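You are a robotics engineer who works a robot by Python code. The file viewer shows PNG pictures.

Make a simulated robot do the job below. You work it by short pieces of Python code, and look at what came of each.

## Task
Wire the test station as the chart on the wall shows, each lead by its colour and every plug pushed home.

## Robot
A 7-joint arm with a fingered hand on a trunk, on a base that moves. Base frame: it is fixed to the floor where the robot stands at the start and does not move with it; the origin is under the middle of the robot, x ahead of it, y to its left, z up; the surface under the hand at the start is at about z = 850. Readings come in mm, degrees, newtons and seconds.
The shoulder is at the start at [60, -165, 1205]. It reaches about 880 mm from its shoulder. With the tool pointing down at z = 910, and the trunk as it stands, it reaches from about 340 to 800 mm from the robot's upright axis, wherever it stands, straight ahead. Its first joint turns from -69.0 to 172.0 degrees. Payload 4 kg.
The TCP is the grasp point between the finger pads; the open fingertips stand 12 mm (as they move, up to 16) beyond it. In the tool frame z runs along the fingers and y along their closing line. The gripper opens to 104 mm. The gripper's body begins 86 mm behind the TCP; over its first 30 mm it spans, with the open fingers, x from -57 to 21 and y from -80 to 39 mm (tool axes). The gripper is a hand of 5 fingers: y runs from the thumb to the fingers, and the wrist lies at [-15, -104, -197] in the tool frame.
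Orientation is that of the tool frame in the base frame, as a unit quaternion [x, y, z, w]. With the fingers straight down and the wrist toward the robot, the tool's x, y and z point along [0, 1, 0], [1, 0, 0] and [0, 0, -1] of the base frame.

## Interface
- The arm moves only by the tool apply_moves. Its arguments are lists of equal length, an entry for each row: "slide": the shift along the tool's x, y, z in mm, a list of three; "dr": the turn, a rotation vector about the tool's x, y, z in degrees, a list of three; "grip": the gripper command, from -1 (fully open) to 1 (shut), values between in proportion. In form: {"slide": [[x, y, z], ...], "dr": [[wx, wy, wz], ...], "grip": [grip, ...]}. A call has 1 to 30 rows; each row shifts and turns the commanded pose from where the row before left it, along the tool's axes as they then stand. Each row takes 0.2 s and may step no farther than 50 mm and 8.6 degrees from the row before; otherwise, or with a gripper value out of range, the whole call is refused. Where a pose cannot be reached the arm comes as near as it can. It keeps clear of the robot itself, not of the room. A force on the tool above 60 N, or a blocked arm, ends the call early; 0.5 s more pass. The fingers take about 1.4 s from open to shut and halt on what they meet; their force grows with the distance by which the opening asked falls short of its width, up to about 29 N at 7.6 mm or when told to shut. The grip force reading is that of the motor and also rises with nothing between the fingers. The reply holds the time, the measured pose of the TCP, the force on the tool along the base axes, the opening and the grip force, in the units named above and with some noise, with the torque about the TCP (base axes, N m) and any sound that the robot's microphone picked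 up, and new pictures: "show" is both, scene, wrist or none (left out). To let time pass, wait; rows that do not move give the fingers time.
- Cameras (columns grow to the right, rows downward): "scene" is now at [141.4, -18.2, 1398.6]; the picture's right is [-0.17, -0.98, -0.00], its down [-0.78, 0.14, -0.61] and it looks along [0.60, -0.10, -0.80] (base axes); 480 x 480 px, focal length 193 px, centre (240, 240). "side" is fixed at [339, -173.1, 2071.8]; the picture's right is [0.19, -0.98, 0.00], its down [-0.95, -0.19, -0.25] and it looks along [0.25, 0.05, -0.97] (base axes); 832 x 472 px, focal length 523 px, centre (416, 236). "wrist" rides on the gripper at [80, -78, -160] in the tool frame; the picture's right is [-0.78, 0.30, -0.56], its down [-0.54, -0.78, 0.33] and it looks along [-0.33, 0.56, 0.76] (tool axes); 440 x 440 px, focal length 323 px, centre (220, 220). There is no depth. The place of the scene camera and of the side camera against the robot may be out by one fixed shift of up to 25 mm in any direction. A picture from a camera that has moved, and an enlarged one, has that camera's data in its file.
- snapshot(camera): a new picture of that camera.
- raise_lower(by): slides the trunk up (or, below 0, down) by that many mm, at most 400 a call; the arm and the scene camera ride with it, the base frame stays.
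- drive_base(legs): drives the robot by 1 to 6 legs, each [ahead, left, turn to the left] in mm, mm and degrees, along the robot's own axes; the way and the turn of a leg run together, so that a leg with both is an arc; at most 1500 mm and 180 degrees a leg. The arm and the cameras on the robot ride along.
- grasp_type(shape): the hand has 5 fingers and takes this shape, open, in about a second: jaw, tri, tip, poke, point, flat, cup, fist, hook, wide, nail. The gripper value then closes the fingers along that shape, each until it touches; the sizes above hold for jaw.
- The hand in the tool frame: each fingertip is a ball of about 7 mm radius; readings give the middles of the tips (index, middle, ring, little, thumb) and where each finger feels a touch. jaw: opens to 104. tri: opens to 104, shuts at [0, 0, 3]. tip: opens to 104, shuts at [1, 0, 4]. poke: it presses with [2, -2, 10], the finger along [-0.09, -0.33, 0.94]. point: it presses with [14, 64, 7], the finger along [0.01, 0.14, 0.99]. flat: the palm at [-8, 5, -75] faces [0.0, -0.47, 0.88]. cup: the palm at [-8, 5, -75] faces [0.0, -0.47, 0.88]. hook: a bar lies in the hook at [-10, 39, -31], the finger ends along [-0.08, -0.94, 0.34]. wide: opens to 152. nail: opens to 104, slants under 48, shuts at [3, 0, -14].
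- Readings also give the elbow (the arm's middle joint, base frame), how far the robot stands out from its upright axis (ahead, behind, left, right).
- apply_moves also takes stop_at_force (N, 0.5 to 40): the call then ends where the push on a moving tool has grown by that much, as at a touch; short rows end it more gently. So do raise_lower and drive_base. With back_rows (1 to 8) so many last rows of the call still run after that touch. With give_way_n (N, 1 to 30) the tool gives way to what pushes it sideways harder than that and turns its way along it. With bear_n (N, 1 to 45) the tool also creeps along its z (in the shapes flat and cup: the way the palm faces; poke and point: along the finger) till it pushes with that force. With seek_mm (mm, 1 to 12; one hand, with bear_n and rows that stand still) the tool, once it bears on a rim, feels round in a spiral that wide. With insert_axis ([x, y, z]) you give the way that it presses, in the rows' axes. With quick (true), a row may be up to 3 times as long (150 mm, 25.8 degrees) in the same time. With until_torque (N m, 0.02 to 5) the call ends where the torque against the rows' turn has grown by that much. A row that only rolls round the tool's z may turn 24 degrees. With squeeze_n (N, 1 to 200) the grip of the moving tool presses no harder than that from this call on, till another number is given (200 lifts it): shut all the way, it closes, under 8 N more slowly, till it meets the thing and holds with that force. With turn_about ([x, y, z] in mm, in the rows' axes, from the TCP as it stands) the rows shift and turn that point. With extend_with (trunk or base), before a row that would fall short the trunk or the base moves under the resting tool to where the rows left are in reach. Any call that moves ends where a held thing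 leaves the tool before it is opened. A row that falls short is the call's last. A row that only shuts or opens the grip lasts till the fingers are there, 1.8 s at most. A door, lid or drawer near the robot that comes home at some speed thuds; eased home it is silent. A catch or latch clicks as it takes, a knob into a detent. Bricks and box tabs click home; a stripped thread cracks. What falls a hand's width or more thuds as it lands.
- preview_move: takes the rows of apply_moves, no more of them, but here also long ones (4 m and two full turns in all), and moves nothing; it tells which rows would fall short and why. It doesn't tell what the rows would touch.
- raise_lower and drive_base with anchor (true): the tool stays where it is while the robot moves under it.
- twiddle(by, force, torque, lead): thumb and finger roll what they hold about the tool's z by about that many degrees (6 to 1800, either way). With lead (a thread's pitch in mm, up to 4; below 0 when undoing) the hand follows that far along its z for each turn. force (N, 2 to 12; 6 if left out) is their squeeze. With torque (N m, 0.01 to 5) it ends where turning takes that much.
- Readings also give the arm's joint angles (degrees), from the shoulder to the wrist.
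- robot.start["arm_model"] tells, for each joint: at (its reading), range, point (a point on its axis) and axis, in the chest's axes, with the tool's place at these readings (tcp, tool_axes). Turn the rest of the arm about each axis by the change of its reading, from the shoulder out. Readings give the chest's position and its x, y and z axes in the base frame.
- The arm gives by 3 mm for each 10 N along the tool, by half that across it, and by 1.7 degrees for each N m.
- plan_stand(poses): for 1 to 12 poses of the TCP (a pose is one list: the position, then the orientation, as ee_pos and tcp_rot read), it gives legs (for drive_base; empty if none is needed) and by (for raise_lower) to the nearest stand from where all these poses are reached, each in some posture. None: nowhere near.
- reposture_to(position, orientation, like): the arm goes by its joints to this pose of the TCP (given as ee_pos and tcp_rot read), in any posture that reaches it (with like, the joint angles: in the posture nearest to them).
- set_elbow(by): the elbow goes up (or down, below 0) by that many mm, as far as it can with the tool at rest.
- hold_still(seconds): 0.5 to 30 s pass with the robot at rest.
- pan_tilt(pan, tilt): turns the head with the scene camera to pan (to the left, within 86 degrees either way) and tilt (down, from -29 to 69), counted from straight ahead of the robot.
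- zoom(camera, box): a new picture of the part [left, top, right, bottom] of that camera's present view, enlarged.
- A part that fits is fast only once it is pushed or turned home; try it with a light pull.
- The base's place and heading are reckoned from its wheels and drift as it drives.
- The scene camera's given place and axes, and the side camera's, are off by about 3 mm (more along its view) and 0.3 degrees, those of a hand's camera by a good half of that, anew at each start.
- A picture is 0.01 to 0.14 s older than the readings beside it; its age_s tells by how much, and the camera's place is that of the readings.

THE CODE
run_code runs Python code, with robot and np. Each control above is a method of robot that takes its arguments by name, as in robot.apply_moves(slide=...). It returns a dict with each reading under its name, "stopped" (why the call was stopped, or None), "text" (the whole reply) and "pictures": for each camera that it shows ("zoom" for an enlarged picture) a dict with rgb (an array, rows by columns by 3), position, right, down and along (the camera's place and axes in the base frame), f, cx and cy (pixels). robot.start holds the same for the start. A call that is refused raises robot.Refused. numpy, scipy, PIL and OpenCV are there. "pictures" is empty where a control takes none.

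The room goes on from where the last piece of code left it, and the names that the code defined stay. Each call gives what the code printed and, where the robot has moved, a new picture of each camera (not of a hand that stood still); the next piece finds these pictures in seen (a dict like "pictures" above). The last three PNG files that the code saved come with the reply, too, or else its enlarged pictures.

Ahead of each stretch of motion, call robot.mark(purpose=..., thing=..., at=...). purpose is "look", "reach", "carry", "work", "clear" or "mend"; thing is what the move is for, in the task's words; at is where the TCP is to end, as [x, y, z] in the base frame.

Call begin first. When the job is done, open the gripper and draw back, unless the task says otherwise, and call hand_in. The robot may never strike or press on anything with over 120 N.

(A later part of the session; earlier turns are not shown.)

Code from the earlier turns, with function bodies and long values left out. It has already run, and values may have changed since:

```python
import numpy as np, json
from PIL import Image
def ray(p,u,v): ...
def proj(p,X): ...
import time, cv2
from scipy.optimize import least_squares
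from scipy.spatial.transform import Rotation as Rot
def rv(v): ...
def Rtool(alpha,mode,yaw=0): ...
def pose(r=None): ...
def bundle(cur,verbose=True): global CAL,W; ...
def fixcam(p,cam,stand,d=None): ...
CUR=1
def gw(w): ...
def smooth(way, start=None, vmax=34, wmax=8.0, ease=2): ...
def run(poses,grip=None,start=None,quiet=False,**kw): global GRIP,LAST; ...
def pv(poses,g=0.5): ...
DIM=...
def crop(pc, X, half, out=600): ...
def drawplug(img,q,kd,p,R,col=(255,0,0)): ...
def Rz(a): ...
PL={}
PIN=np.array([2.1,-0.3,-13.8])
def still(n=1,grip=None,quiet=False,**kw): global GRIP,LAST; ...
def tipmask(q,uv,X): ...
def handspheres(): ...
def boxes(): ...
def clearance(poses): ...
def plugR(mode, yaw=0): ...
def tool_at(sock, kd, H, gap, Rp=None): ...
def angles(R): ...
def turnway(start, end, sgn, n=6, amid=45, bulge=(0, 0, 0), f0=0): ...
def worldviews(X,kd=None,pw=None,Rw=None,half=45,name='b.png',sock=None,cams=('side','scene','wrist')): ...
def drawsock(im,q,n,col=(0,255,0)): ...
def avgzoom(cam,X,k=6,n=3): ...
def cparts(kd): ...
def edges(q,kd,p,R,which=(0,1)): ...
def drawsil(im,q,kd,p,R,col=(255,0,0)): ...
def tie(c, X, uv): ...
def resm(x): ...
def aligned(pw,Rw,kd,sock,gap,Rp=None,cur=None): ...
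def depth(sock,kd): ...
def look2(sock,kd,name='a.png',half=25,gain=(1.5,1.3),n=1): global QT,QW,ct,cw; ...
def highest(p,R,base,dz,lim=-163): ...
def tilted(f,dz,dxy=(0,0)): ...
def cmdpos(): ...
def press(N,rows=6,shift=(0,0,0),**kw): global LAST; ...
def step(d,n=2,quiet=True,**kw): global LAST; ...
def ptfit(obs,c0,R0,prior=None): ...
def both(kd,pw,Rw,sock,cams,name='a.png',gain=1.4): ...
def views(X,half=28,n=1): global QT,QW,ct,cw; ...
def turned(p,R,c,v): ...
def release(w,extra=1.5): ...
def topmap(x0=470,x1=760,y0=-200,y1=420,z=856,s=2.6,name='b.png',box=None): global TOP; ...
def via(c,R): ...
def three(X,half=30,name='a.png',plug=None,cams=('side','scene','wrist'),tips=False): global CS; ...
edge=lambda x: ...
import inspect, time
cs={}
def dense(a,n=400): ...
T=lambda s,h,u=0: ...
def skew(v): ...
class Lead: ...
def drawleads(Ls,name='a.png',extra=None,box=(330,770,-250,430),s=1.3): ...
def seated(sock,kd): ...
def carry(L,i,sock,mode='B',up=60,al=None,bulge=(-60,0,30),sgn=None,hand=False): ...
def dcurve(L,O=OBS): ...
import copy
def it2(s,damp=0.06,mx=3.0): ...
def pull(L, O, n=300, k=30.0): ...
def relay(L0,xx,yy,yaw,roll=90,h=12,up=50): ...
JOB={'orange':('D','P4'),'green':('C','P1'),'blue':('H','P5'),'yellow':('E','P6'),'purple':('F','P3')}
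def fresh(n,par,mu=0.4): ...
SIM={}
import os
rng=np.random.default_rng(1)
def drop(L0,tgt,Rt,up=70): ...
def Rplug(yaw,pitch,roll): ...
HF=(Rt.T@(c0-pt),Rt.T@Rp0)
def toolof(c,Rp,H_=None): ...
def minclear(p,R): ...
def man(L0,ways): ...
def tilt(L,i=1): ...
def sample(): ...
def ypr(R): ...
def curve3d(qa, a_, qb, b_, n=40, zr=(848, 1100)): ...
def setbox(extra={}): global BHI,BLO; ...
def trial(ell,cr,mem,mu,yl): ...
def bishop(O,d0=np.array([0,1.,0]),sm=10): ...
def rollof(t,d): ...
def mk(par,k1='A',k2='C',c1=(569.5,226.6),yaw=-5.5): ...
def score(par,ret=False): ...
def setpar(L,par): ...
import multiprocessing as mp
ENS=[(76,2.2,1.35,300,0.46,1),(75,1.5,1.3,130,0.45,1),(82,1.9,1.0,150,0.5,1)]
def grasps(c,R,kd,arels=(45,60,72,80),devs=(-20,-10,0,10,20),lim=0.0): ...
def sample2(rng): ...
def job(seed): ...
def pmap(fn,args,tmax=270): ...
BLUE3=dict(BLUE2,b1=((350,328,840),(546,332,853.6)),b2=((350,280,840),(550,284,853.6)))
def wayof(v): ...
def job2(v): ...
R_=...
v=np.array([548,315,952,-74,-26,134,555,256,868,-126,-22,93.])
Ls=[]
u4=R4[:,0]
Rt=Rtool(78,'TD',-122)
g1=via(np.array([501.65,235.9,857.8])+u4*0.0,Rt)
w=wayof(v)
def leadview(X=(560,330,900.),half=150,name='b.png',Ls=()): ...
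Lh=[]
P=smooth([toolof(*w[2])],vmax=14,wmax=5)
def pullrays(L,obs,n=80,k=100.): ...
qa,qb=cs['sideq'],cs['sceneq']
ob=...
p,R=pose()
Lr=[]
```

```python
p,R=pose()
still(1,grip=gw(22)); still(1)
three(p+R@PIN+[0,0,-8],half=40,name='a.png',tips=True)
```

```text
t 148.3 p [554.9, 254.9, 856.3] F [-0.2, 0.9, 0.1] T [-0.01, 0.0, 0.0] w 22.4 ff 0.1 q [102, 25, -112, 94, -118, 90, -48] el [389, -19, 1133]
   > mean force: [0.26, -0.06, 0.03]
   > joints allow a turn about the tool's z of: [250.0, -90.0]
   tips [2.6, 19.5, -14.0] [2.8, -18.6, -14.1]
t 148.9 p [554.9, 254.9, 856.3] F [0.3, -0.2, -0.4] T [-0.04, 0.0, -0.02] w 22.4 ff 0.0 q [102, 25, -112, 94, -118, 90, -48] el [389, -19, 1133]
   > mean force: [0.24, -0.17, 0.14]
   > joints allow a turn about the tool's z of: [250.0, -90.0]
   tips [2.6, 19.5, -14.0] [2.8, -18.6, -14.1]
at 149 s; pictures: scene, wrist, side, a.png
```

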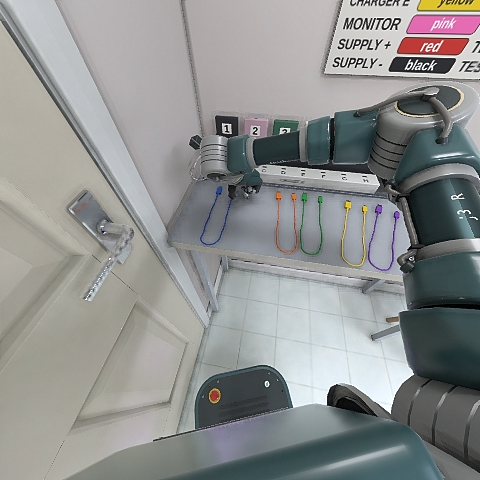

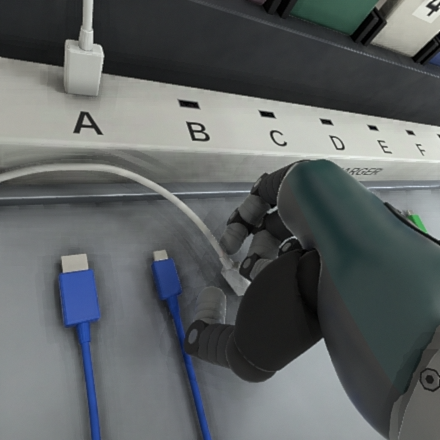

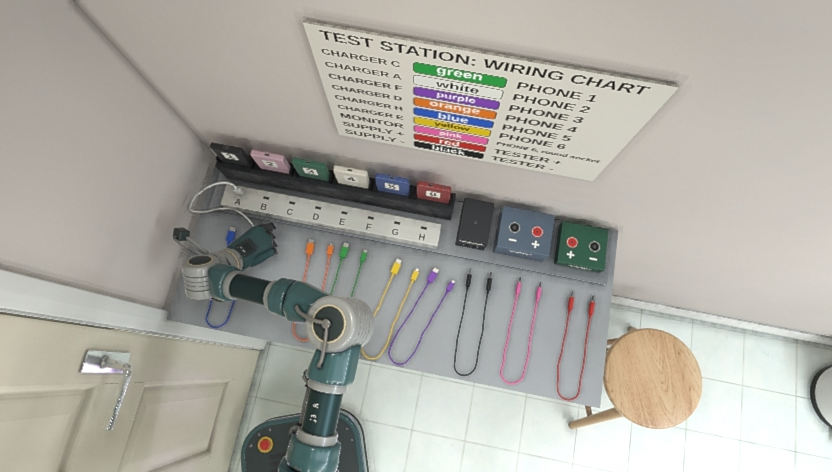

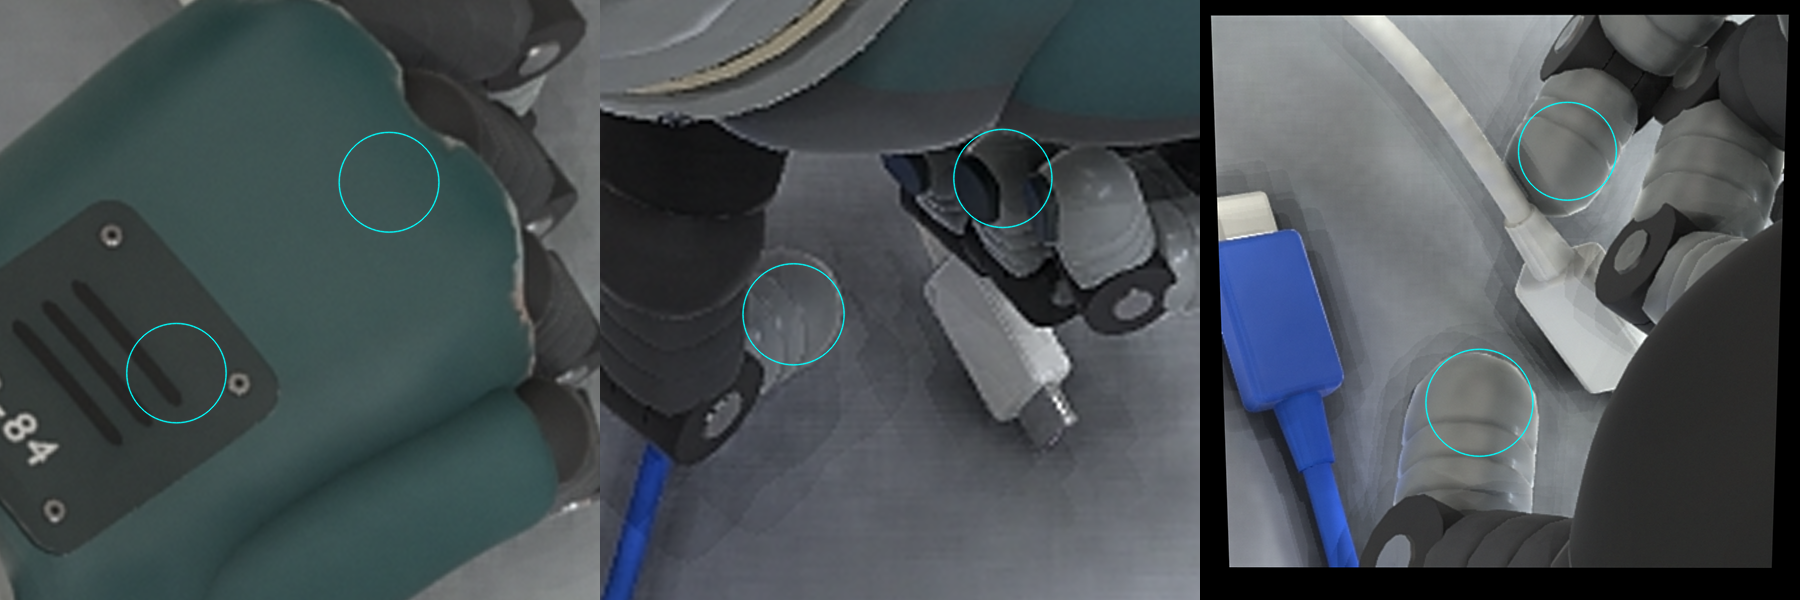

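```python
X=np.array([550,240,857.]); csn=fixcam(avgzoom('scene',X,6,2),'scene',CUR); cw=fixcam(avgzoom('wrist',X,3.3,1),'wrist',CUR)
Q1=crop(csn,X,25,800); Q2=crop(cw,X,25,800); Image.fromarray(np.hstack([cv2.convertScaleAbs(q['rgb'],alpha=1.3) for q in (Q1,Q2)])).save('a.png')
leadview()
```

```text
at 149 s; pictures: a.png, b.png
```

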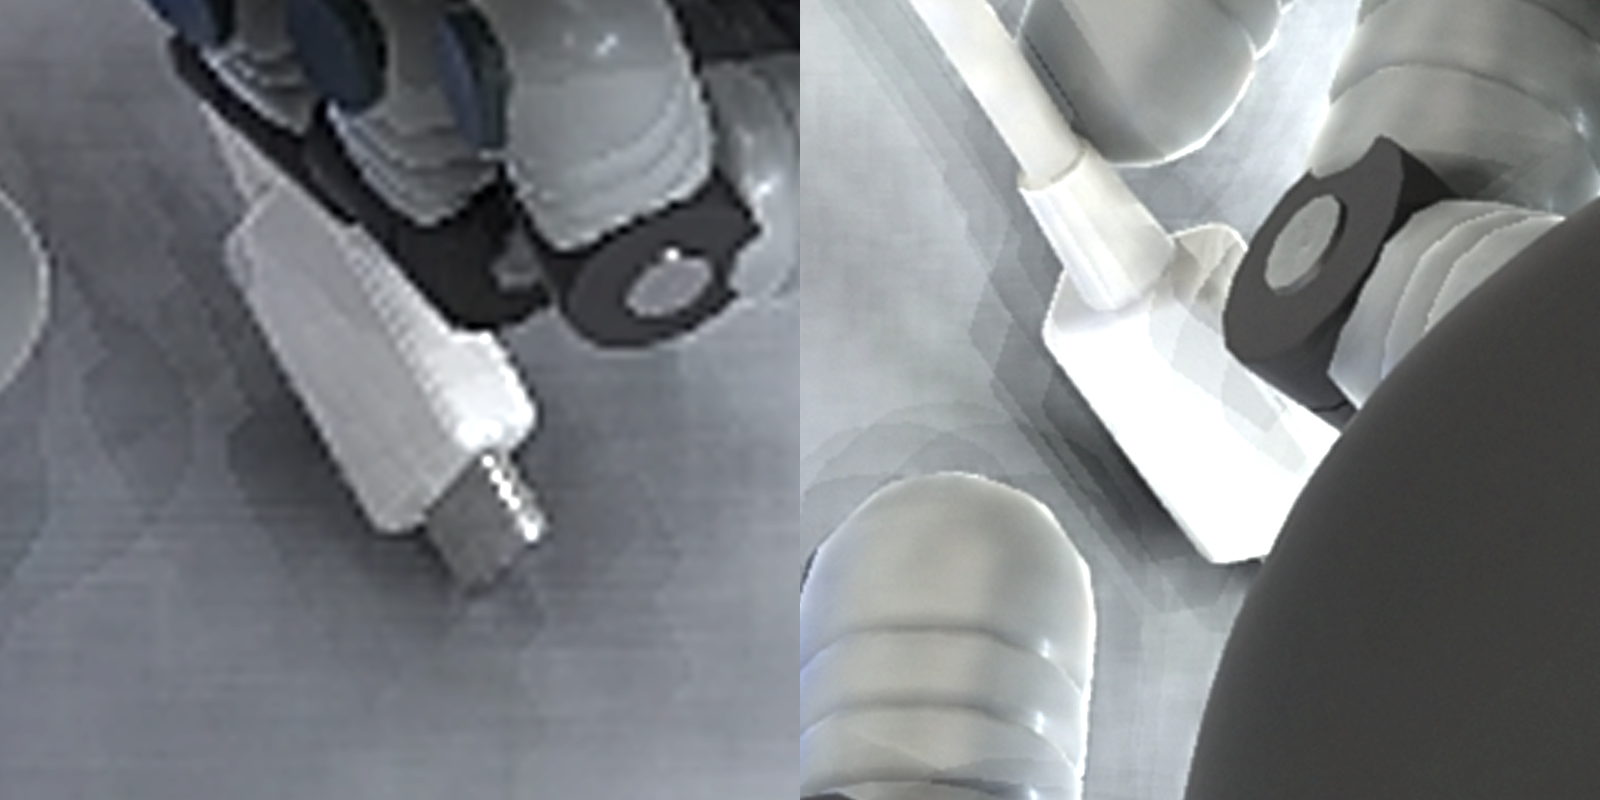

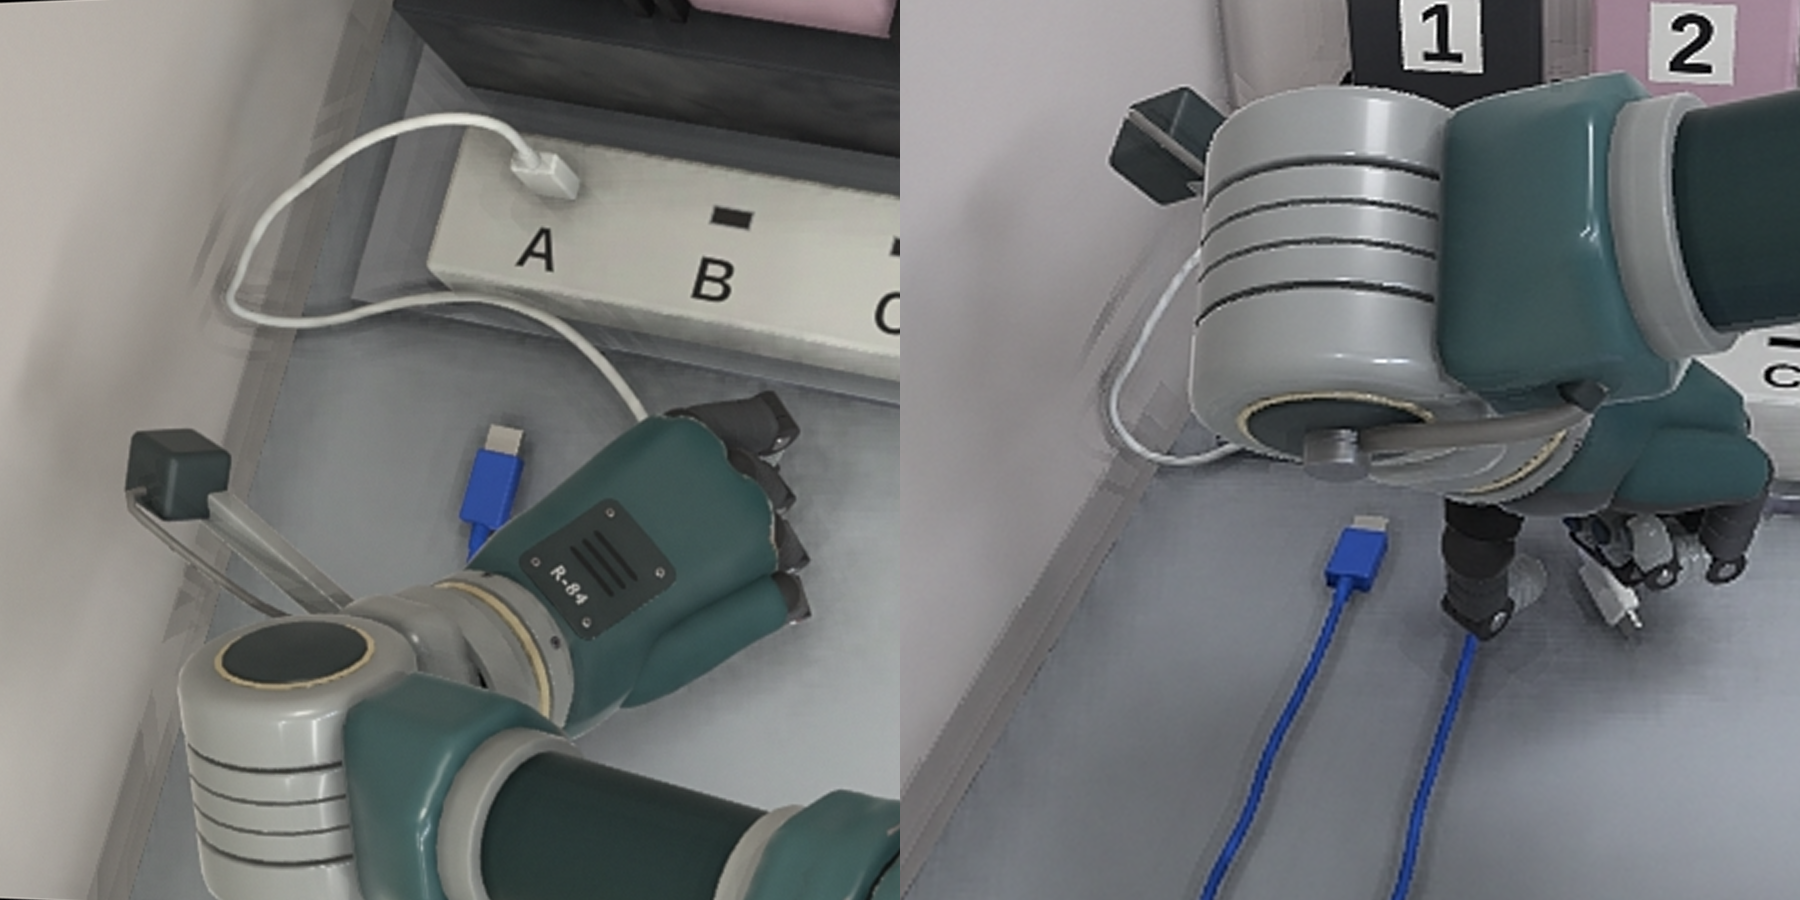

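```python
mk6=lambda x:(np.array(x[:3]),Rplug(*x[3:]))
cc,RR=mk6([550,240,858,-140,-8,62])
ob=[(Q1,(-11,-6,3.5),(226,250),6),(Q1,(11,-6,3.5),(382,535),6),(Q1,(11,6,3.5),(470,445),6),(Q1,(11,6,-3.5),(538,418),6),(Q1,(17.2,4,0),(537,535),6),(Q1,(17.2,-4,0),(478,592),6),
    (Q2,(-11,-6,3.5),(243,338),12),(Q2,(11,-6,3.5),(412,566),12),(Q2,(-20,0,0),(255,168),12),(Q2,(-11,6,-3.5),(435,218),12)]
c5,R5=ptfit(ob,cc,RR); print(c5,ypr(R5))
o=[]
for q in (Q1,Q2):
    im=q['rgb'].copy(); drawplug(im,q,'C',c5,R5); o.append(im)
Image.fromarray(np.hstack(o)).save('a.png')
```

```text
fit [ -1.16   1.68   5.12   0.63 -25.22  -1.71] res [-4.1  0.2 -0.9  1.3 -1.9  0.4  1.1 -0.2  0.3 -0.5  0.8  0.4 -0.1 -0.7  0.7 -0.4  0.7 -0.5  0.5 -1. ]
[548.84 241.68 863.12] [-136.  -27.   79.]
at 149 s; pictures: a.png
```

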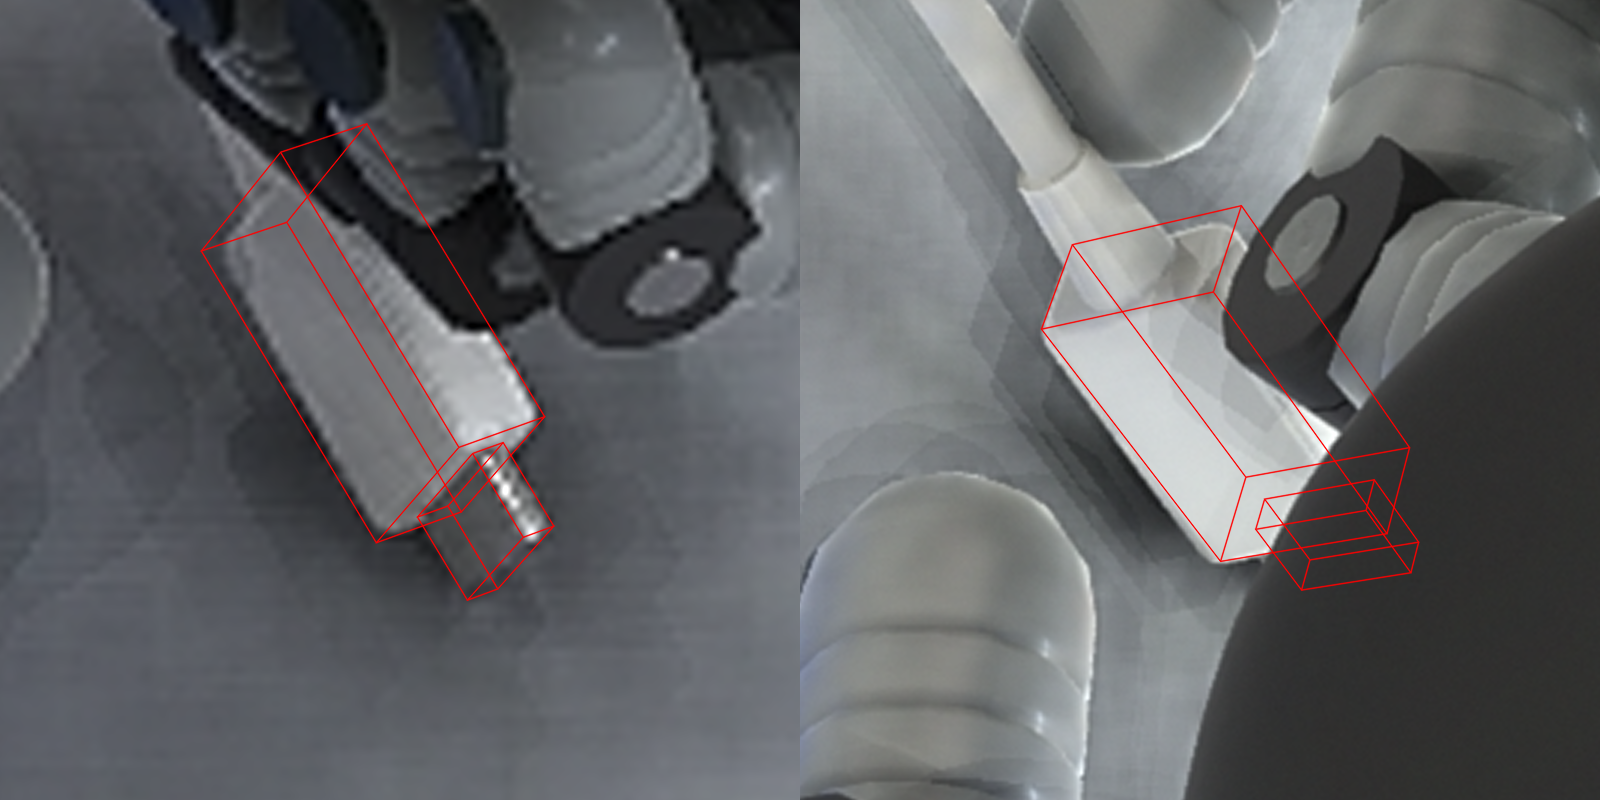

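```python
def fresh(n,par,k1='A',k2='C'):
    a=PL[n+'A']; L=mk((80,1,40,150,1),k1,k2,a[:2],a[2]); setpar(L,par); L.relax(20); return L
def carry2(L,i,sock,mode,up=60,bulge=(-60,0,30),al=None,res=4,pre=()):
    kd=L.k[i]; c,R=L.plug(i); yaw=np.degrees(np.arctan2(R[1,0],R[0,0])); flip=rv([np.pi,0,0]) if R[2,2]<0 else np.eye(3)
    al=al or (72 if mode=='B' else 78); Rt=Rtool(al,'HS' if mode=='B' else 'TD',yaw); pt=c-Rt@np.array([-0.9,-1.8,-10]); H_=(Rt.T@(c-pt),Rt.T@R@flip)
    e=tool_at(W[sock],kd,H_,25); e2=tool_at(W[sock],kd,H_,-DIM[kd]['l']); s0=(pt+np.array(up if np.ndim(up) else [0,0,up]),Rt)
    way=[s0]+turnway(s0,e,1 if mode=='B' else -1,n=8,bulge=bulge)+[e2]
    L.move(i,[(p+R_@H_[0],R_@H_[1]@flip.T) for p,R_ in way],res=res); L.relax(200,0.03)
JOB['white']=('A','P2')
def job3(a):
    n,first,mode,ip=a; L=fresh(n,ENS[ip]); carry2(L,first,JOB[n][first],mode); return a,L
R_=pmap(job3,[(n,f,m,ip) for n in JOB for f,m in ((1,'A'),(1,'B'),(0,'B')) for ip in range(3)])
SIM=dict(R_)
for k in sorted(SIM): L=SIM[k]; print(k,L.tell(1-k[1]),len(grasps(*L.plug(1-k[1]),'A')))
drawleads([SIM[k] for k in sorted(SIM) if k[1:]==(1,'A',1)],'a.png',s=1.1); drawleads([SIM[k] for k in sorted(SIM) if k[1:]==(1,'B',1)],'b.png',s=1.1)
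Image.fromarray(np.hstack([np.array(Image.open(n)) for n in ('a.png','b.png')])).save('a.png'); os.remove('b.png')
```

```text
obj = _ForkingPickler.dumps(obj)
    cls(buf, protocol).dump(obj)
    ~~~~~~~~~~~~~~~~~~~~~~~^^^^^
_pickle.PicklingError: Can't pickle <class 'Lead'>: attribute lookup Lead on builtins failed
Traceback (most recent call last):
_pickle.PicklingError: Can't pickle <class 'Lead'>: attribute lookup Lead on builtins failed
Traceback (most recent call last):
_pickle.PicklingError: Can't pickle <class 'Lead'>: attribute lookup Lead on builtins failed
Traceback (most recent call last):
_pickle.PicklingError: Can't pickle <class 'Lead'>: attribute lookup Lead on builtins failed
Traceback (most recent call last):
_pickle.PicklingError: Can't pickle <class 'Lead'>: attribute lookup Lead on builtins failed
Traceback (most recent call last):
_pickle.PicklingError: Can't pickle <class 'Lead'>: attribute lookup Lead on builtins failed
Traceback (most recent call last):
_pickle.PicklingError: Can't pickle <class 'Lead'>: attribute lookup Lead on builtins failed
Traceback (most recent call last):
_pickle.PicklingError: Can't pickle <class 'Lead'>: attribute lookup Lead on builtins failed
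Traceback (most recent call last):
_pickle.PicklingError: Can't pickle <class 'Lead'>: attribute lookup Lead on builtins failed
Traceback (most recent call last):
_pickle.PicklingError: Can't pickle <class 'Lead'>: attribute lookup Lead on builtins failed
Traceback (most recent call last):
_pickle.PicklingError: Can't pickle <class 'Lead'>: attribute lookup Lead on builtins failed
Traceback (most recent call last):
_pickle.PicklingError: Can't pickle <class 'Lead'>: attribute lookup Lead on builtins failed
Traceback (most recent call last):
_pickle.PicklingError: Can't pickle <class 'Lead'>: attribute lookup Lead on builtins failed
Traceback (most recent call last):
_pickle.PicklingError: Can't pickle <class 'Lead'>: attribute lookup Lead on builtins failed
Traceback (most recent call last):
_pickle.PicklingError: Can't pickle <class 'Lead'>: attribute lookup Lead on builtins failed
Traceback (most recent call last):
_pickle.PicklingError: Can't pickle <class 'Lead'>: attribute lookup Lead on builtins failed
Traceback (most recent call last):
  File "code128", line 12, in <module>
    R_=pmap(job3,[(n,f,m,ip) for n in JOB for f,m in ((1,'A'),(1,'B'),(0,'B')) for ip in range(3)])
  File "code118", line 45, in pmap
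    r=qs.get()
<run_path>.BrokenOff: this piece has run for an hour
at 149 s; pictures: none, as the robot has not moved
```

```python
import pickle, queue
for p_ in mp.active_children(): p_.terminate()
def pmap(fn,args,tmax=200):
    out=[]; t0=time.time(); ctx=mp.get_context('fork'); qs=ctx.Queue()
    def wk(k):
        for a in args[k::2]:
            if time.time()-t0>tmax: break
            try: qs.put(pickle.dumps(fn(a)))
            except Exception as e: qs.put(pickle.dumps(('ERR',repr(e))))
        qs.put(b'')
    ps=[ctx.Process(target=wk,args=(k,),daemon=True) for k in range(2)]; [p.start() for p in ps]; n=0; err=[]
    while n<2 and time.time()-t0<tmax+30:
        try: r=qs.get(timeout=2)
        except queue.Empty: continue
        if r==b'': n+=1; continue
        r=pickle.loads(r); (err if isinstance(r,tuple) and isinstance(r[0],str) and r[0]=='ERR' else out).append(r)
    [p.terminate() for p in ps]
    if err: print(len(err),'errors',err[0])
    return out
def unpack(d): L=Lead.__new__(Lead); L.__dict__.update(d); return L
def job3(a):
    n,first,mode,ip=a; L=fresh(n,ENS[ip]); carry2(L,first,JOB[n][first],mode); return a,L.__dict__
R_=pmap(job3,[(n,f,m,ip) for n in JOB for f,m in ((1,'A'),(1,'B'),(0,'B')) for ip in range(3)],120)
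SIM={k:unpack(d) for k,d in R_}
for k in sorted(SIM):
    if k[3]==0: print(k[:3],[(SIM[k[:3]+(i,)].plug(1-k[1])[0].round().astype(int).tolist(),ypr(SIM[k[:3]+(i,)].plug(1-k[1])[1]).astype(int).tolist(),len(grasps(*SIM[k[:3]+(i,)].plug(1-k[1]),'A'))) for i in range(3)])
drawleads([SIM[k] for k in sorted(SIM) if k[1:]==(1,'A',1)],'a.png',s=1.1); drawleads([SIM[k] for k in sorted(SIM) if k[1:]==(1,'B',1)],'b.png',s=1.1)
Image.fromarray(np.hstack([np.array(Image.open(n)) for n in ('a.png','b.png')])).save('a.png'); os.remove('b.png')
```

```text
('blue', 0, 'B') [([574, 232, 854], [99, 1, 179], 0), ([584, 201, 857], [94, 4, 134], 0), ([586, 186, 857], [92, 4, 126], 0)]
('blue', 1, 'A') [([607, 228, 856], [87, -1, 163], 0), ([601, 163, 854], [98, -1, -1], 0), ([599, 184, 854], [103, 0, 1], 0)]
('blue', 1, 'B') [([593, 267, 862], [111, -16, -91], 0), ([590, 253, 863], [114, -19, -91], 0), ([592, 249, 863], [111, -19, -95], 0)]
('green', 0, 'B') [([564, -3, 854], [-89, 1, 4], 0), ([563, -2, 856], [-92, 4, 29], 0), ([556, 5, 857], [-98, 4, 93], 0)]
('green', 1, 'A') [([596, 79, 854], [-100, -1, -179], 0), ([592, 64, 855], [-106, -7, -179], 0), ([600, 70, 855], [-101, -7, -178], 0)]
('green', 1, 'B') [([611, 90, 860], [-90, -2, -11], 0), ([614, 93, 863], [-92, -1, -90], 0), ([583, 97, 860], [-107, -8, -92], 0)]
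('orange', 0, 'B') [([554, 71, 856], [-105, 1, 87], 0), ([564, 58, 857], [-109, 3, 87], 0), ([560, 65, 856], [-113, 2, 88], 0)]
('orange', 1, 'A') [([578, 147, 854], [102, -1, -2], 0), ([568, 153, 858], [114, -2, -86], 0), ([582, 152, 855], [110, -2, -12], 0)]
('orange', 1, 'B') [([571, 147, 858], [85, 0, -88], 0), ([578, 143, 858], [87, 0, -89], 0), ([577, 135, 854], [78, 0, -178], 0)]
('purple', 0, 'B') [([534, -210, 854], [-102, 1, 3], 0), ([532, -203, 856], [-103, 4, 27], 2), ([532, -185, 857], [-103, 4, 89], 0)]
('purple', 1, 'A') [([583, -144, 856], [-114, -9, 180], 0), ([583, -140, 858], [-118, -16, -179], 0), ([591, -135, 858], [-112, -15, -178], 0)]
('purple', 1, 'B') [([610, -110, 860], [-94, -6, -57], 0), ([611, -93, 861], [-94, -11, -93], 0), ([569, -103, 856], [-119, -11, 0], 0)]
('white', 0, 'B') [([558, 167, 855], [-88, 2, 15], 0), ([559, 164, 857], [-92, 4, 49], 0), ([552, 167, 857], [-97, 4, 91], 0)]
('white', 1, 'A') [([585, 242, 854], [99, -2, -4], 0), ([575, 248, 858], [107, -2, -87], 0), ([583, 240, 861], [111, -12, -87], 0)]
('white', 1, 'B') [([587, 242, 854], [-93, 0, 179], 0), ([588, 233, 854], [-103, 0, -180], 0), ([592, 238, 854], [-104, 0, 179], 0)]
('yellow', 0, 'B') [([542, -129, 854], [-94, 1, 4], 0), ([541, -127, 857], [-98, 4, 32], 0), ([536, -119, 857], [-103, 4, 91], 0)]
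('yellow', 1, 'A') [([577, -61, 854], [107, -1, -2], 0), ([575, -52, 858], [110, -1, -34], 0), ([578, -60, 859], [112, -6, -53], 0)]
('yellow', 1, 'B') [([599, -40, 854], [-83, -1, 1], 0), ([590, -57, 854], [-105, 0, 179], 0), ([588, -57, 855], [-112, -4, 178], 0)]
at 149 s; pictures: a.png
```

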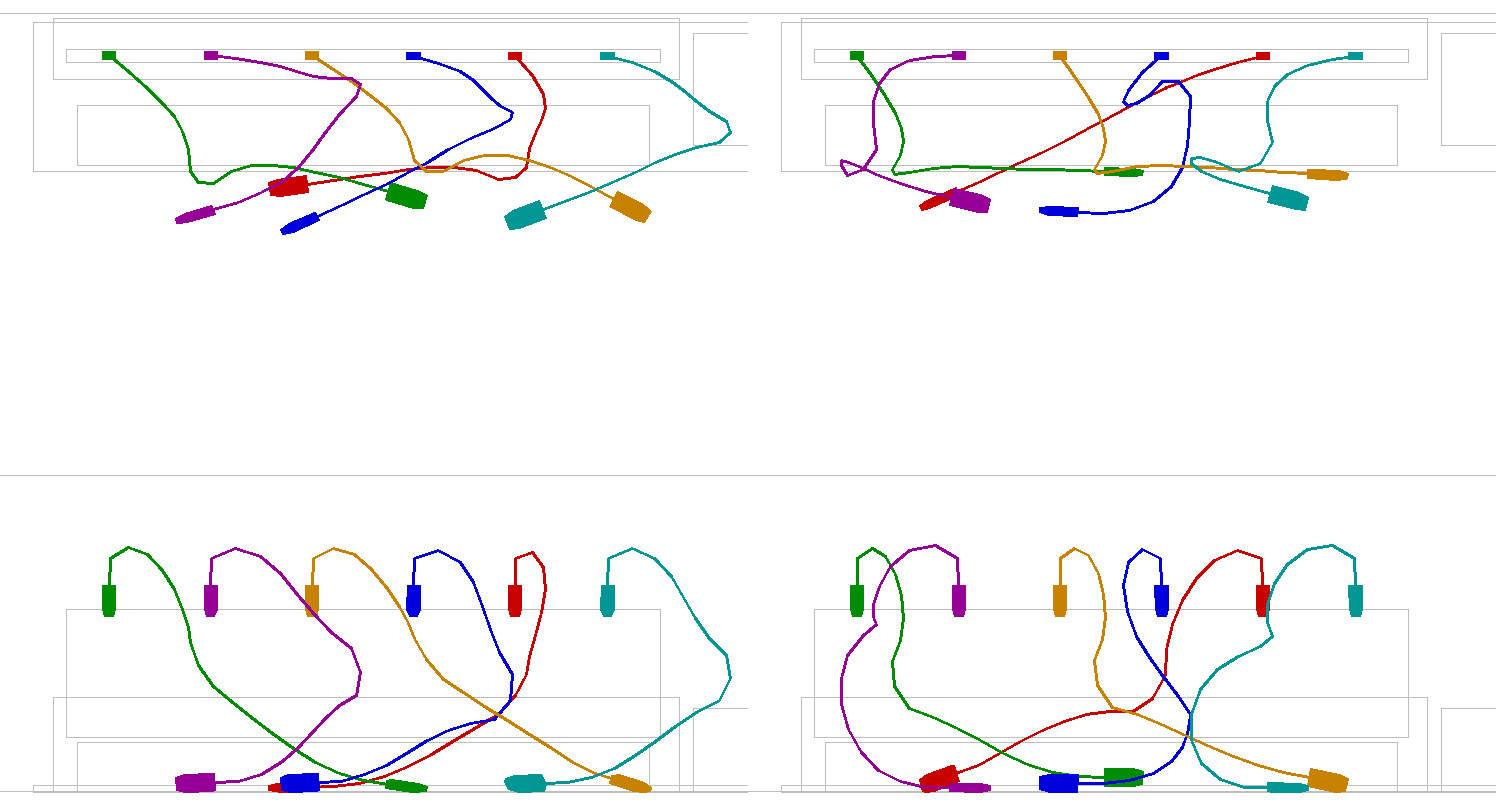

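```python
qa,qb=cs['sideq'],cs['sceneq']; sw=fixcam(robot.snapshot(camera='wrist')['pictures']['wrist'],'wrist',CUR)
ob6=[(qa,uv) for uv in [(465,119),(400,129),(345,153),(290,195),(255,235),(236,280),(240,312),(290,323),(340,318),(385,305),(430,297),(480,299),(530,314),(580,346),(615,380),(642,415)]]+[(qb,(u-900,v_)) for u,v_ in [(1195,262),(1155,318),(1125,375),(1115,415),(1135,452),(1175,462),(1230,450)]]+[(sw,uv) for uv in [(5,177),(50,168),(100,170),(150,184),(190,213),(215,245)]]
base6=[]
for L0 in Lr:
    L=copy.deepcopy(L0); L.move(1,[(np.array([549,241,861.]),Rplug(-137,-22,76))]); d=pullrays(L,ob6,150); c,R=L.plug(1); print(d.round(0),'twist',(-L.Mo[-1]@R[:,0]/L.K[0]/L.l*200*57.3).round())
    base6.append(L)
print(L.P.round().astype(int).tolist())
print('roll of links',[int(ypr(R)[2]) for R in L.R[8:]])
print('joint twist',np.degrees(Rot.from_matrix(L.Q).as_rotvec()).round().astype(int).tolist())
print('rest',np.degrees(L.e0[:,2]).round())
```

```text
[5. 2. 1. 2. 1. 2. 4. 5. 1. 1. 1. 2. 3. 4. 1. 3. 3. 1. 1. 4. 1. 3. 2. 5. 3. 2. 4. 5. 5.] twist 14.0
[5. 2. 1. 4. 2. 2. 3. 4. 2. 1. 1. 2. 3. 4. 1. 3. 2. 0. 1. 4. 1. 4. 2. 5. 3. 3. 4. 6. 5.] twist 13.0
[5. 2. 1. 4. 2. 2. 2. 4. 2. 1. 1. 2. 3. 4. 1. 3. 2. 0. 1. 4. 2. 4. 3. 5. 3. 3. 4. 6. 5.] twist 20.0
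[[657, 321, 908], [657, 321, 921], [657, 322, 945], [653, 339, 961], [644, 360, 963], [632, 380, 955], [622, 396, 941], [613, 410, 923], [604, 421, 905], [597, 433, 885], [599, 427, 862], [607, 407, 852], [613, 386, 862], [616, 365, 872], [616, 342, 880], [612, 319, 885], [604, 297, 886], [590, 278, 881], [573, 263, 874], [557, 248, 865]]
roll of links [-88, 84, 87, 87, 88, 88, 88, 87, 84, 78, 76, 76]
joint twist [[0, 0, 1], [3, -10, 45], [3, -16, 33], [3, -11, 23], [3, -4, 18], [3, -1, 11], [3, -3, 4], [3, 4, 4], [3, 0, 49], [2, -4, 51], [0, -7, 48], [-2, -7, 1], [-2, -7, -6], [-2, -9, -7], [-2, -12, -12], [-2, -13, -14], [-2, -12, -8], [-2, 1, -4], [0, 1, 0]]
rest [ 0.  0.  0.  0.  0.  0.  0.  4. 57. 57. 57.  4.  0.  0.  0.  0.  0.  0.  0.]
at 149 s; pictures: none, as the robot has not moved
```

```python
src_=inspect.getsource(grasps).replace("(3.6 if c[2]<858 or abs(c[2]-899)<2 else 1)","(4.8 if c[2]<858.5 or abs(c[2]-899)<2.5 else 1)"); exec(src_)
print(len(grasps(np.array([534,-210,853.7]),Rplug(-102,0,3),'C')))
c6,R6=np.array([549,241,861.]),Rplug(-137,-22,76)
def sample3(rng):
    while True:
        def pt_(h0,h1):
            t=np.array([rng.uniform(380,600),rng.uniform(40,340),850+rng.uniform(h0,h1)]); return t
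        a=(pt_(30,150),Rplug(rng.uniform(-180,-30),rng.uniform(-50,30),rng.uniform(20,150)))
        b=(pt_(8,35),Rplug(rng.uniform(-170,-40),rng.uniform(-25,5),rng.uniform(50,130)))
        if max(np.linalg.norm(q[0]-[657,320,945]) for q in (a,b))>345: continue
        if minclear(*toolof(*a))>8 and minclear(*toolof(*b))>2:
            return [(c6+[-5,0,30],R6),a,b]
def job(seed):
    rng=np.random.default_rng(seed); setbox(); w=sample3(rng); r_=[]; setbox(BLUE3)
    for L0 in base6:
        L=man(L0,w); r_.append((L.plug(1),tilt(L),L.P[10].copy()))
        if tilt(L)>50: break
    setbox(); return seed,w,r_
RES=pmap(job,list(range(3000)),240); print(len(RES))
fm=lambda q:(q[0].round().astype(int).tolist(),ypr(q[1]).astype(int).tolist())
G_=sorted([r for r in RES if len(r[2])==3],key=lambda r:sum(q[1] for q in r[2]))
for seed,w,r_ in G_[:22]: print(seed,[fm(q) for q in w[1:]],'->',fm(r_[1][0]),'rolls',[int(ypr(q[0][1])[2]) for q in r_],'U',r_[1][2].round())
print(len(G_),sum(len(r[2])>1 for r in RES))
```

```text
4
148
124 [([593, 91, 964], [-56, 1, 134]), ([551, 94, 875], [-142, -20, 90])] -> ([567, 87, 855], [-106, 2, 10]) rolls [3, 10, 178] U [543. 296. 858.]
108 [([461, 266, 957], [-47, -7, 59]), ([560, 145, 868], [-151, -18, 79])] -> ([570, 139, 854], [-117, 2, 3]) rolls [2, 3, 169] U [562. 343. 862.]
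81 [([548, 128, 897], [-177, -43, 116]), ([539, 89, 885], [-54, -3, 79])] -> ([548, 83, 855], [-114, 2, 10]) rolls [3, 10, 12] U [577. 297. 852.]
1 [([493, 325, 897], [-38, -25, 75]), ([562, 163, 873], [-166, -2, 93])] -> ([574, 150, 855], [-108, 3, 15]) rolls [5, 15, 172] U [591. 369. 853.]
31 [([542, 241, 952], [-89, -31, 71]), ([472, 52, 884], [-159, 4, 113])] -> ([511, 84, 856], [-106, 4, 30]) rolls [-1, 30, 1] U [516. 299. 865.]
19 [([490, 67, 961], [-167, 28, 127]), ([425, 86, 877], [-139, 1, 110])] -> ([461, 112, 856], [-118, 4, 28]) rolls [0, 28, 3] U [514. 322. 864.]
58 [([448, 304, 909], [-149, 18, 38]), ([447, 82, 872], [-50, -9, 72])] -> ([461, 112, 856], [-118, 3, 28]) rolls [1, 28, 4] U [514. 322. 864.]
138 [([424, 142, 947], [-149, -26, 126]), ([546, 283, 869], [-45, -24, 93])] -> ([538, 273, 855], [-47, 0, 160]) rolls [179, 160, 167] U [601. 429. 861.]
127 [([590, 255, 977], [-146, -7, 92]), ([442, 80, 873], [-69, 0, 68])] -> ([456, 113, 856], [-119, 3, 28]) rolls [0, 28, 9] U [513. 322. 864.]
129 [([465, 110, 988], [-46, 12, 123]), ([580, 147, 883], [-133, -19, 127])] -> ([599, 134, 855], [-102, 2, 13]) rolls [16, 13, 170] U [545. 331. 860.]
76 [([451, 124, 917], [-180, -47, 50]), ([571, 315, 878], [-54, -13, 122])] -> ([561, 299, 856], [-30, 6, 178]) rolls [-178, 178, 137] U [618. 430. 855.]
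80 [([542, 46, 884], [-91, -3, 49]), ([520, 273, 878], [-150, 0, 74])] -> ([502, 231, 854], [162, 2, 1]) rolls [4, 1, 48] U [569. 321. 854.]
47 [([502, 287, 953], [-115, -25, 113]), ([578, 98, 874], [-162, -8, 59])] -> ([597, 99, 854], [-98, 2, 3]) rolls [16, 3, 36] U [577. 317. 852.]
137 [([481, 143, 943], [-134, -23, 119]), ([558, 116, 882], [-121, -19, 97])] -> ([571, 112, 856], [-99, 3, 23]) rolls [3, 23, 150] U [549. 327. 860.]
30 [([432, 169, 891], [-91, 13, 133]), ([452, 73, 869], [-93, -17, 102])] -> ([471, 99, 856], [-115, 3, 24]) rolls [1, 24, 32] U [511. 310. 866.]
70 [([587, 223, 914], [-32, -3, 117]), ([529, 283, 882], [-53, -12, 126])] -> ([504, 252, 855], [-106, 0, 168]) rolls [180, 168, 131] U [605. 433. 861.]
39 [([490, 202, 896], [-134, -4, 123]), ([413, 109, 883], [-83, -2, 103])] -> ([432, 134, 856], [-126, 3, 28]) rolls [2, 28, 40] U [513. 334. 864.]
130 [([480, 63, 917], [-119, 10, 79]), ([382, 192, 877], [-170, -13, 111])] -> ([384, 175, 855], [-174, 2, 10]) rolls [2, 10, 60] U [524. 301. 860.]
72 [([564, 42, 908], [-163, 7, 60]), ([506, 56, 866], [-46, 2, 78])] -> ([509, 84, 856], [-107, 4, 29]) rolls [0, 29, 43] U [515. 299. 865.]
46 [([520, 184, 940], [-78, -46, 115]), ([524, 310, 875], [-41, -10, 108])] -> ([511, 295, 855], [-53, 0, 163]) rolls [-179, 163, 122] U [607. 427. 859.]
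83 [([533, 160, 944], [-116, -1, 135]), ([500, 328, 879], [-150, -12, 52])] -> ([490, 298, 854], [175, 2, 8]) rolls [3, 8, 113] U [614. 426. 859.]
15 [([437, 101, 885], [-129, -13, 74]), ([578, 67, 875], [-125, -24, 112])] -> ([569, 58, 854], [-92, 1, 1]) rolls [3, 1, -75] U [554. 274. 852.]
92 114
at 149 s; pictures: none, as the robot has not moved
```

```python
OBST=dict(BLUE3,o1=((360,128,840),(553,135,853.6)),o2=((360,81,840),(560,87,853.6)),oA=((553,128,840),(588,144,858)))
def wayof(v): return [(c6+[-8,-5,22],R6),(np.array(v[:3]),Rplug(*v[3:6])),(np.array(v[6:9]),Rplug(*v[9:12]))]
def job2(v):
    w=wayof(v); setbox(); P=smooth([toolof(*q) for q in w],start=toolof(c6,R6),vmax=25); cl=min(minclear(*q) for q in P[2:-2]); ce=minclear(*P[-1])
    pen=max(0,6-cl)*3*(cl<ce)+max(0,2-ce)*5+max(0,np.linalg.norm(v[:3]-[657,320,945])-335)*2+max(0,np.linalg.norm(v[6:9]-[657,320,945])-335)*2
    if pen>40: return 200+pen,v,None
    setbox(OBST); r_=[man(L0,w) for L0 in base6]; setbox()
    def loc(L):
        c,R=L.plug(1); y=ypr(R)[0]; y=y-360 if y>90 else y
        return 0.7*max(0,c[1]-240,180-c[1])+0.7*max(0,c[0]-550,385-c[0])+0.5*max(0,-165-y)+0.5*abs(ypr(R)[1])
    J=np.mean([tilt(L)+loc(L) for L in r_])+0.4*max(tilt(L) for L in r_)+pen+0.3*max(0,v[8]-872)
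    return J,v,[fm(L.plug(1)) for L in r_]
mu_=np.array([470,100,895,-125,-10,80,420,190,868,-155,-8,78.]); sd=np.array([45,35,20,25,15,25,35,25,7,18,10,14.]); ALL=[]
for gen in range(3):
    V=[mu_+sd*rng.normal(size=12) for i in range(200)]; R_=pmap(job2,V,95); ALL+=R_; ALL.sort(key=lambda r:r[0]); E_=np.array([r[1] for r in ALL[:8]]); mu_=E_.mean(0); sd=0.5*sd+0.5*E_.std(0); print(gen,len(R_),[round(r[0]) for r in ALL[:8]])
for r in ALL[:6]: print(round(r[0]),r[1].round().astype(int).tolist(),r[2])
print(mu_.round(),sd.round())
```

```text
0 70 [25, 36, 42, 56, 57, 59, 60, 61]
1 64 [25, 35, 36, 36, 39, 42, 43, 46]
2 58 [25, 30, 32, 34, 35, 36, 36, 37]
25 [529, 134, 901, -127, 13, 69, 501, 182, 867, -183, 3, 73] [([508, 170, 854], [-133, 1, 5]), ([508, 169, 856], [-129, 3, 21]), ([499, 183, 854], [-125, 1, 172])]
30 [534, 109, 909, -110, -36, 59, 365, 178, 867, -198, -28, 91] [([376, 173, 854], [-144, 1, 1]), ([386, 171, 856], [-142, 3, 25]), ([392, 174, 854], [-131, 2, 8])]
32 [403, 115, 878, -150, 30, 76, 354, 198, 873, -180, -8, 88] [([364, 187, 854], [-148, 1, 1]), ([357, 186, 855], [-176, 2, 11]), ([382, 196, 855], [-139, 3, 18])]
34 [503, 128, 934, -135, 7, 82, 378, 170, 868, -189, 6, 86] [([381, 160, 854], [-158, 1, 2]), ([382, 157, 856], [-155, 3, 19]), ([392, 156, 854], [-134, 2, 2])]
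35 [420, 139, 929, -130, -7, 83, 379, 160, 872, -176, 12, 90] [([387, 152, 854], [-140, 1, 1]), ([383, 148, 855], [-152, 2, 16]), ([397, 151, 854], [-133, 2, 3])]
36 [469, 118, 872, -160, 22, 77, 479, 159, 867, -145, 14, 99] [([484, 149, 854], [-150, 1, 3]), ([484, 147, 856], [-147, 3, 19]), ([475, 163, 854], [-146, 1, 176])]
[ 481.  122.  901. -135.    8.   73.  426.  179.  868. -177.   -1.   88.] [42. 21. 19. 18. 22. 13. 54. 15.  3. 16. 12.  9.]
at 149 s; pictures: none, as the robot has not moved
```

```python
p,R=pose(); pin=p+R@PIN; print('pin',pin,'plug in tool',R.T@(c6-p))
d=c6+[0,0,1.5]-pin; d-=R[:,1]*(d@R[:,1]); print(d)
robot.mark(purpose='mend',thing='white lead, small plug',at=(p+d).tolist())
run([(p+d*f,R) for f in (0.15,0.4,0.7,0.92,1)],stop_at_force=2.5); still(1)
three(c6,half=30,name='a.png',tips=True)
```

```text
pin [553.78 255.29 870.21] plug in tool [-13.67   3.79  -6.99]
[ -8.13 -11.81  -7.96]
t 150.3 p [547.9, 243.8, 848.7] F [-0.1, 0.1, -0.3] T [0.01, 0.01, -0.01] w 22.4 ff 0.0 q [102, 27, -112, 97, -120, 90, -47] el [384, -32, 1132]
   > joints allow a turn about the tool's z of: [250.0, -90.0]
   tips [2.6, 19.5, -14.0] [2.8, -18.6, -14.1]
   err [1.13 0.71 0.36] [0. 0. 0.]
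t 150.8 p [547.9, 243.9, 848.8] F [-0.8, -0.1, -0.6] T [-0.01, 0.0, -0.03] w 22.4 ff 0.1 q [102, 27, -112, 97, -120, 90, -47] el [384, -32, 1132]
   > mean force: [0.44, -0.33, 0.03]
   > joints allow a turn about the tool's z of: [250.0, -90.0]
   tips [2.6, 19.5, -14.0] [2.8, -18.6, -14.1]
at 151 s; pictures: scene, wrist, side, a.png
```

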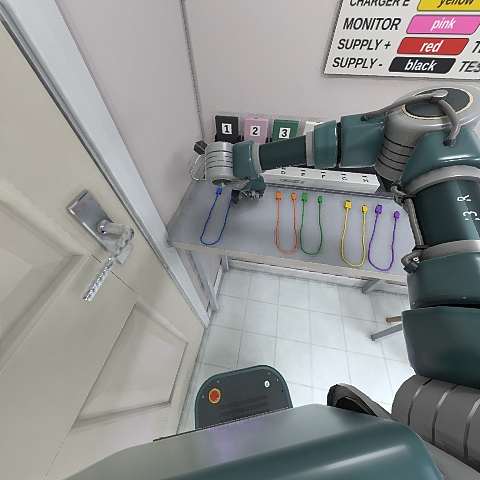

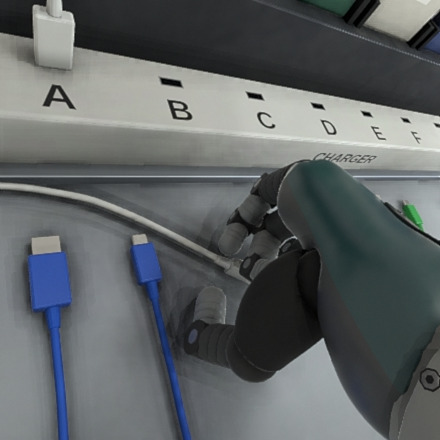

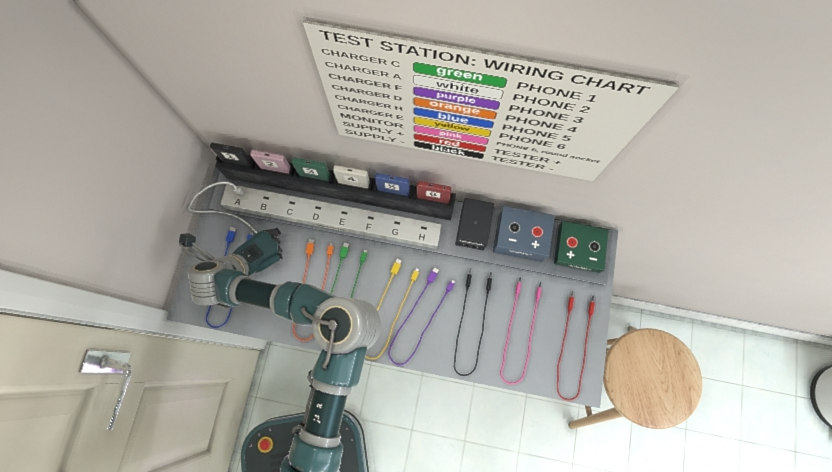

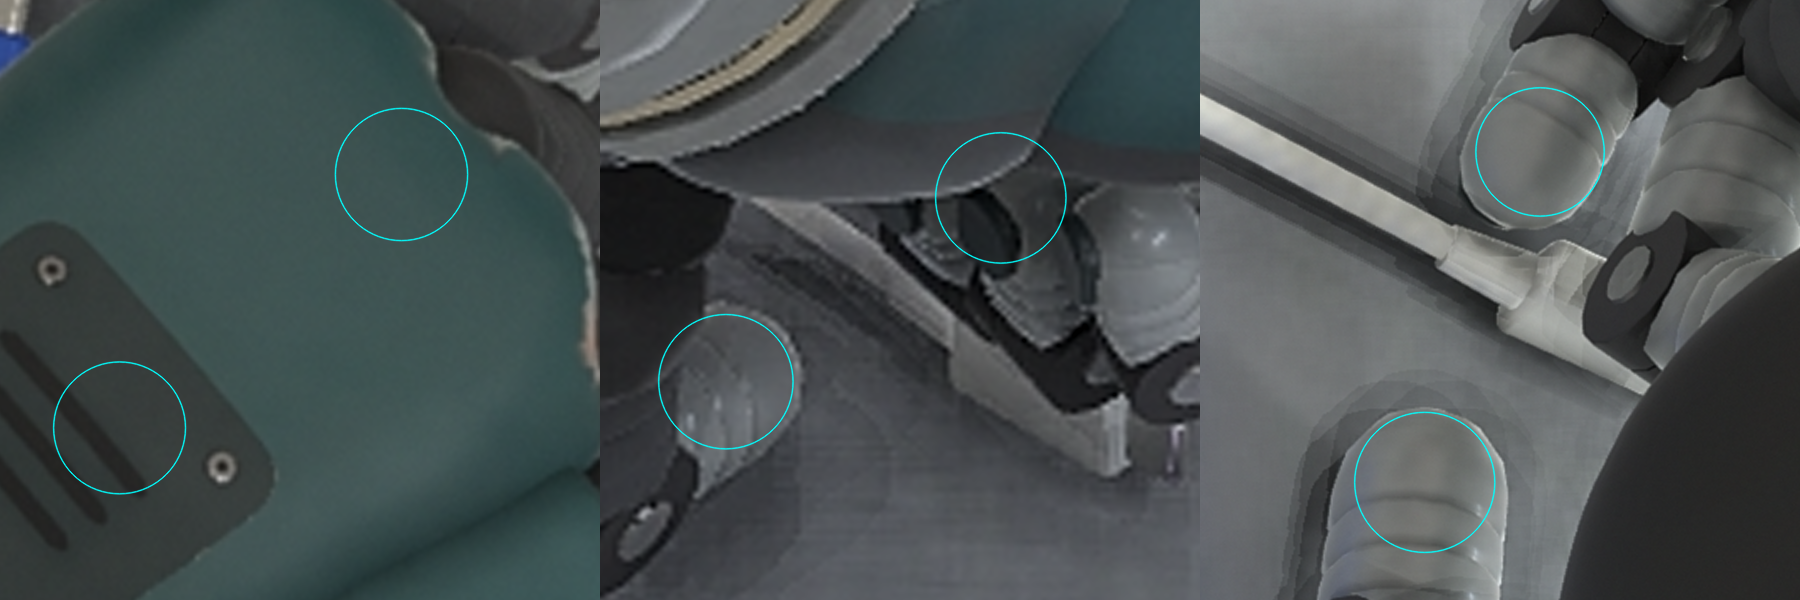

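```python
X=np.array([549,227,856.]); csn=fixcam(avgzoom('scene',X,6,2),'scene',CUR); cw=fixcam(avgzoom('wrist',X,3.3,1),'wrist',CUR)
qs,qw=CS['scene'][1],CS['wrist'][1]
ob=[(qs,(-11,-6,3.5),(352,388),5),(qs,(11,-6,3.5),(510,477),5),(qs,(17.2,4,0),(578,428),6),(qs,(17.2,-4,0),(573,475),6),(qw,(-11,-6,3.5),(297,322),8),(qw,(-20,0,0),(245,247),8),(qw,(-11,6,-3.5),(360,236),8),(qw,(-45,0,0),(0,115),15)]
def fit3(ob,x0):
    s=least_squares(lambda x:np.concatenate([(proj(c,edge(x)[0]+edge(x)[1]@np.array(X_,float))-uv)/s_ for c,X_,uv,s_ in ob]+[[x[3]/5]]),x0,loss='soft_l1'); print(s.x,s.fun.round(1)); return s.x
x=fit3(ob,[549,227,-112,0]); o=[]
for c in (csn,cw):
    q=crop(c,X,25,600); im=q['rgb'].copy(); drawplug(im,q,'C',*edge(x)); o.append(im)
Image.fromarray(np.hstack(o)).save('a.png')
```

```text
[ 546.13  225.35 -124.51    5.68] [-0.7 -0.5  0.   1.7 -0.1 -0.7  1.1  1.  -0.9 -0.   0.3 -0.6 -0.4 -0.5  1.8  1.5  1.1]
at 151 s; pictures: a.png
```

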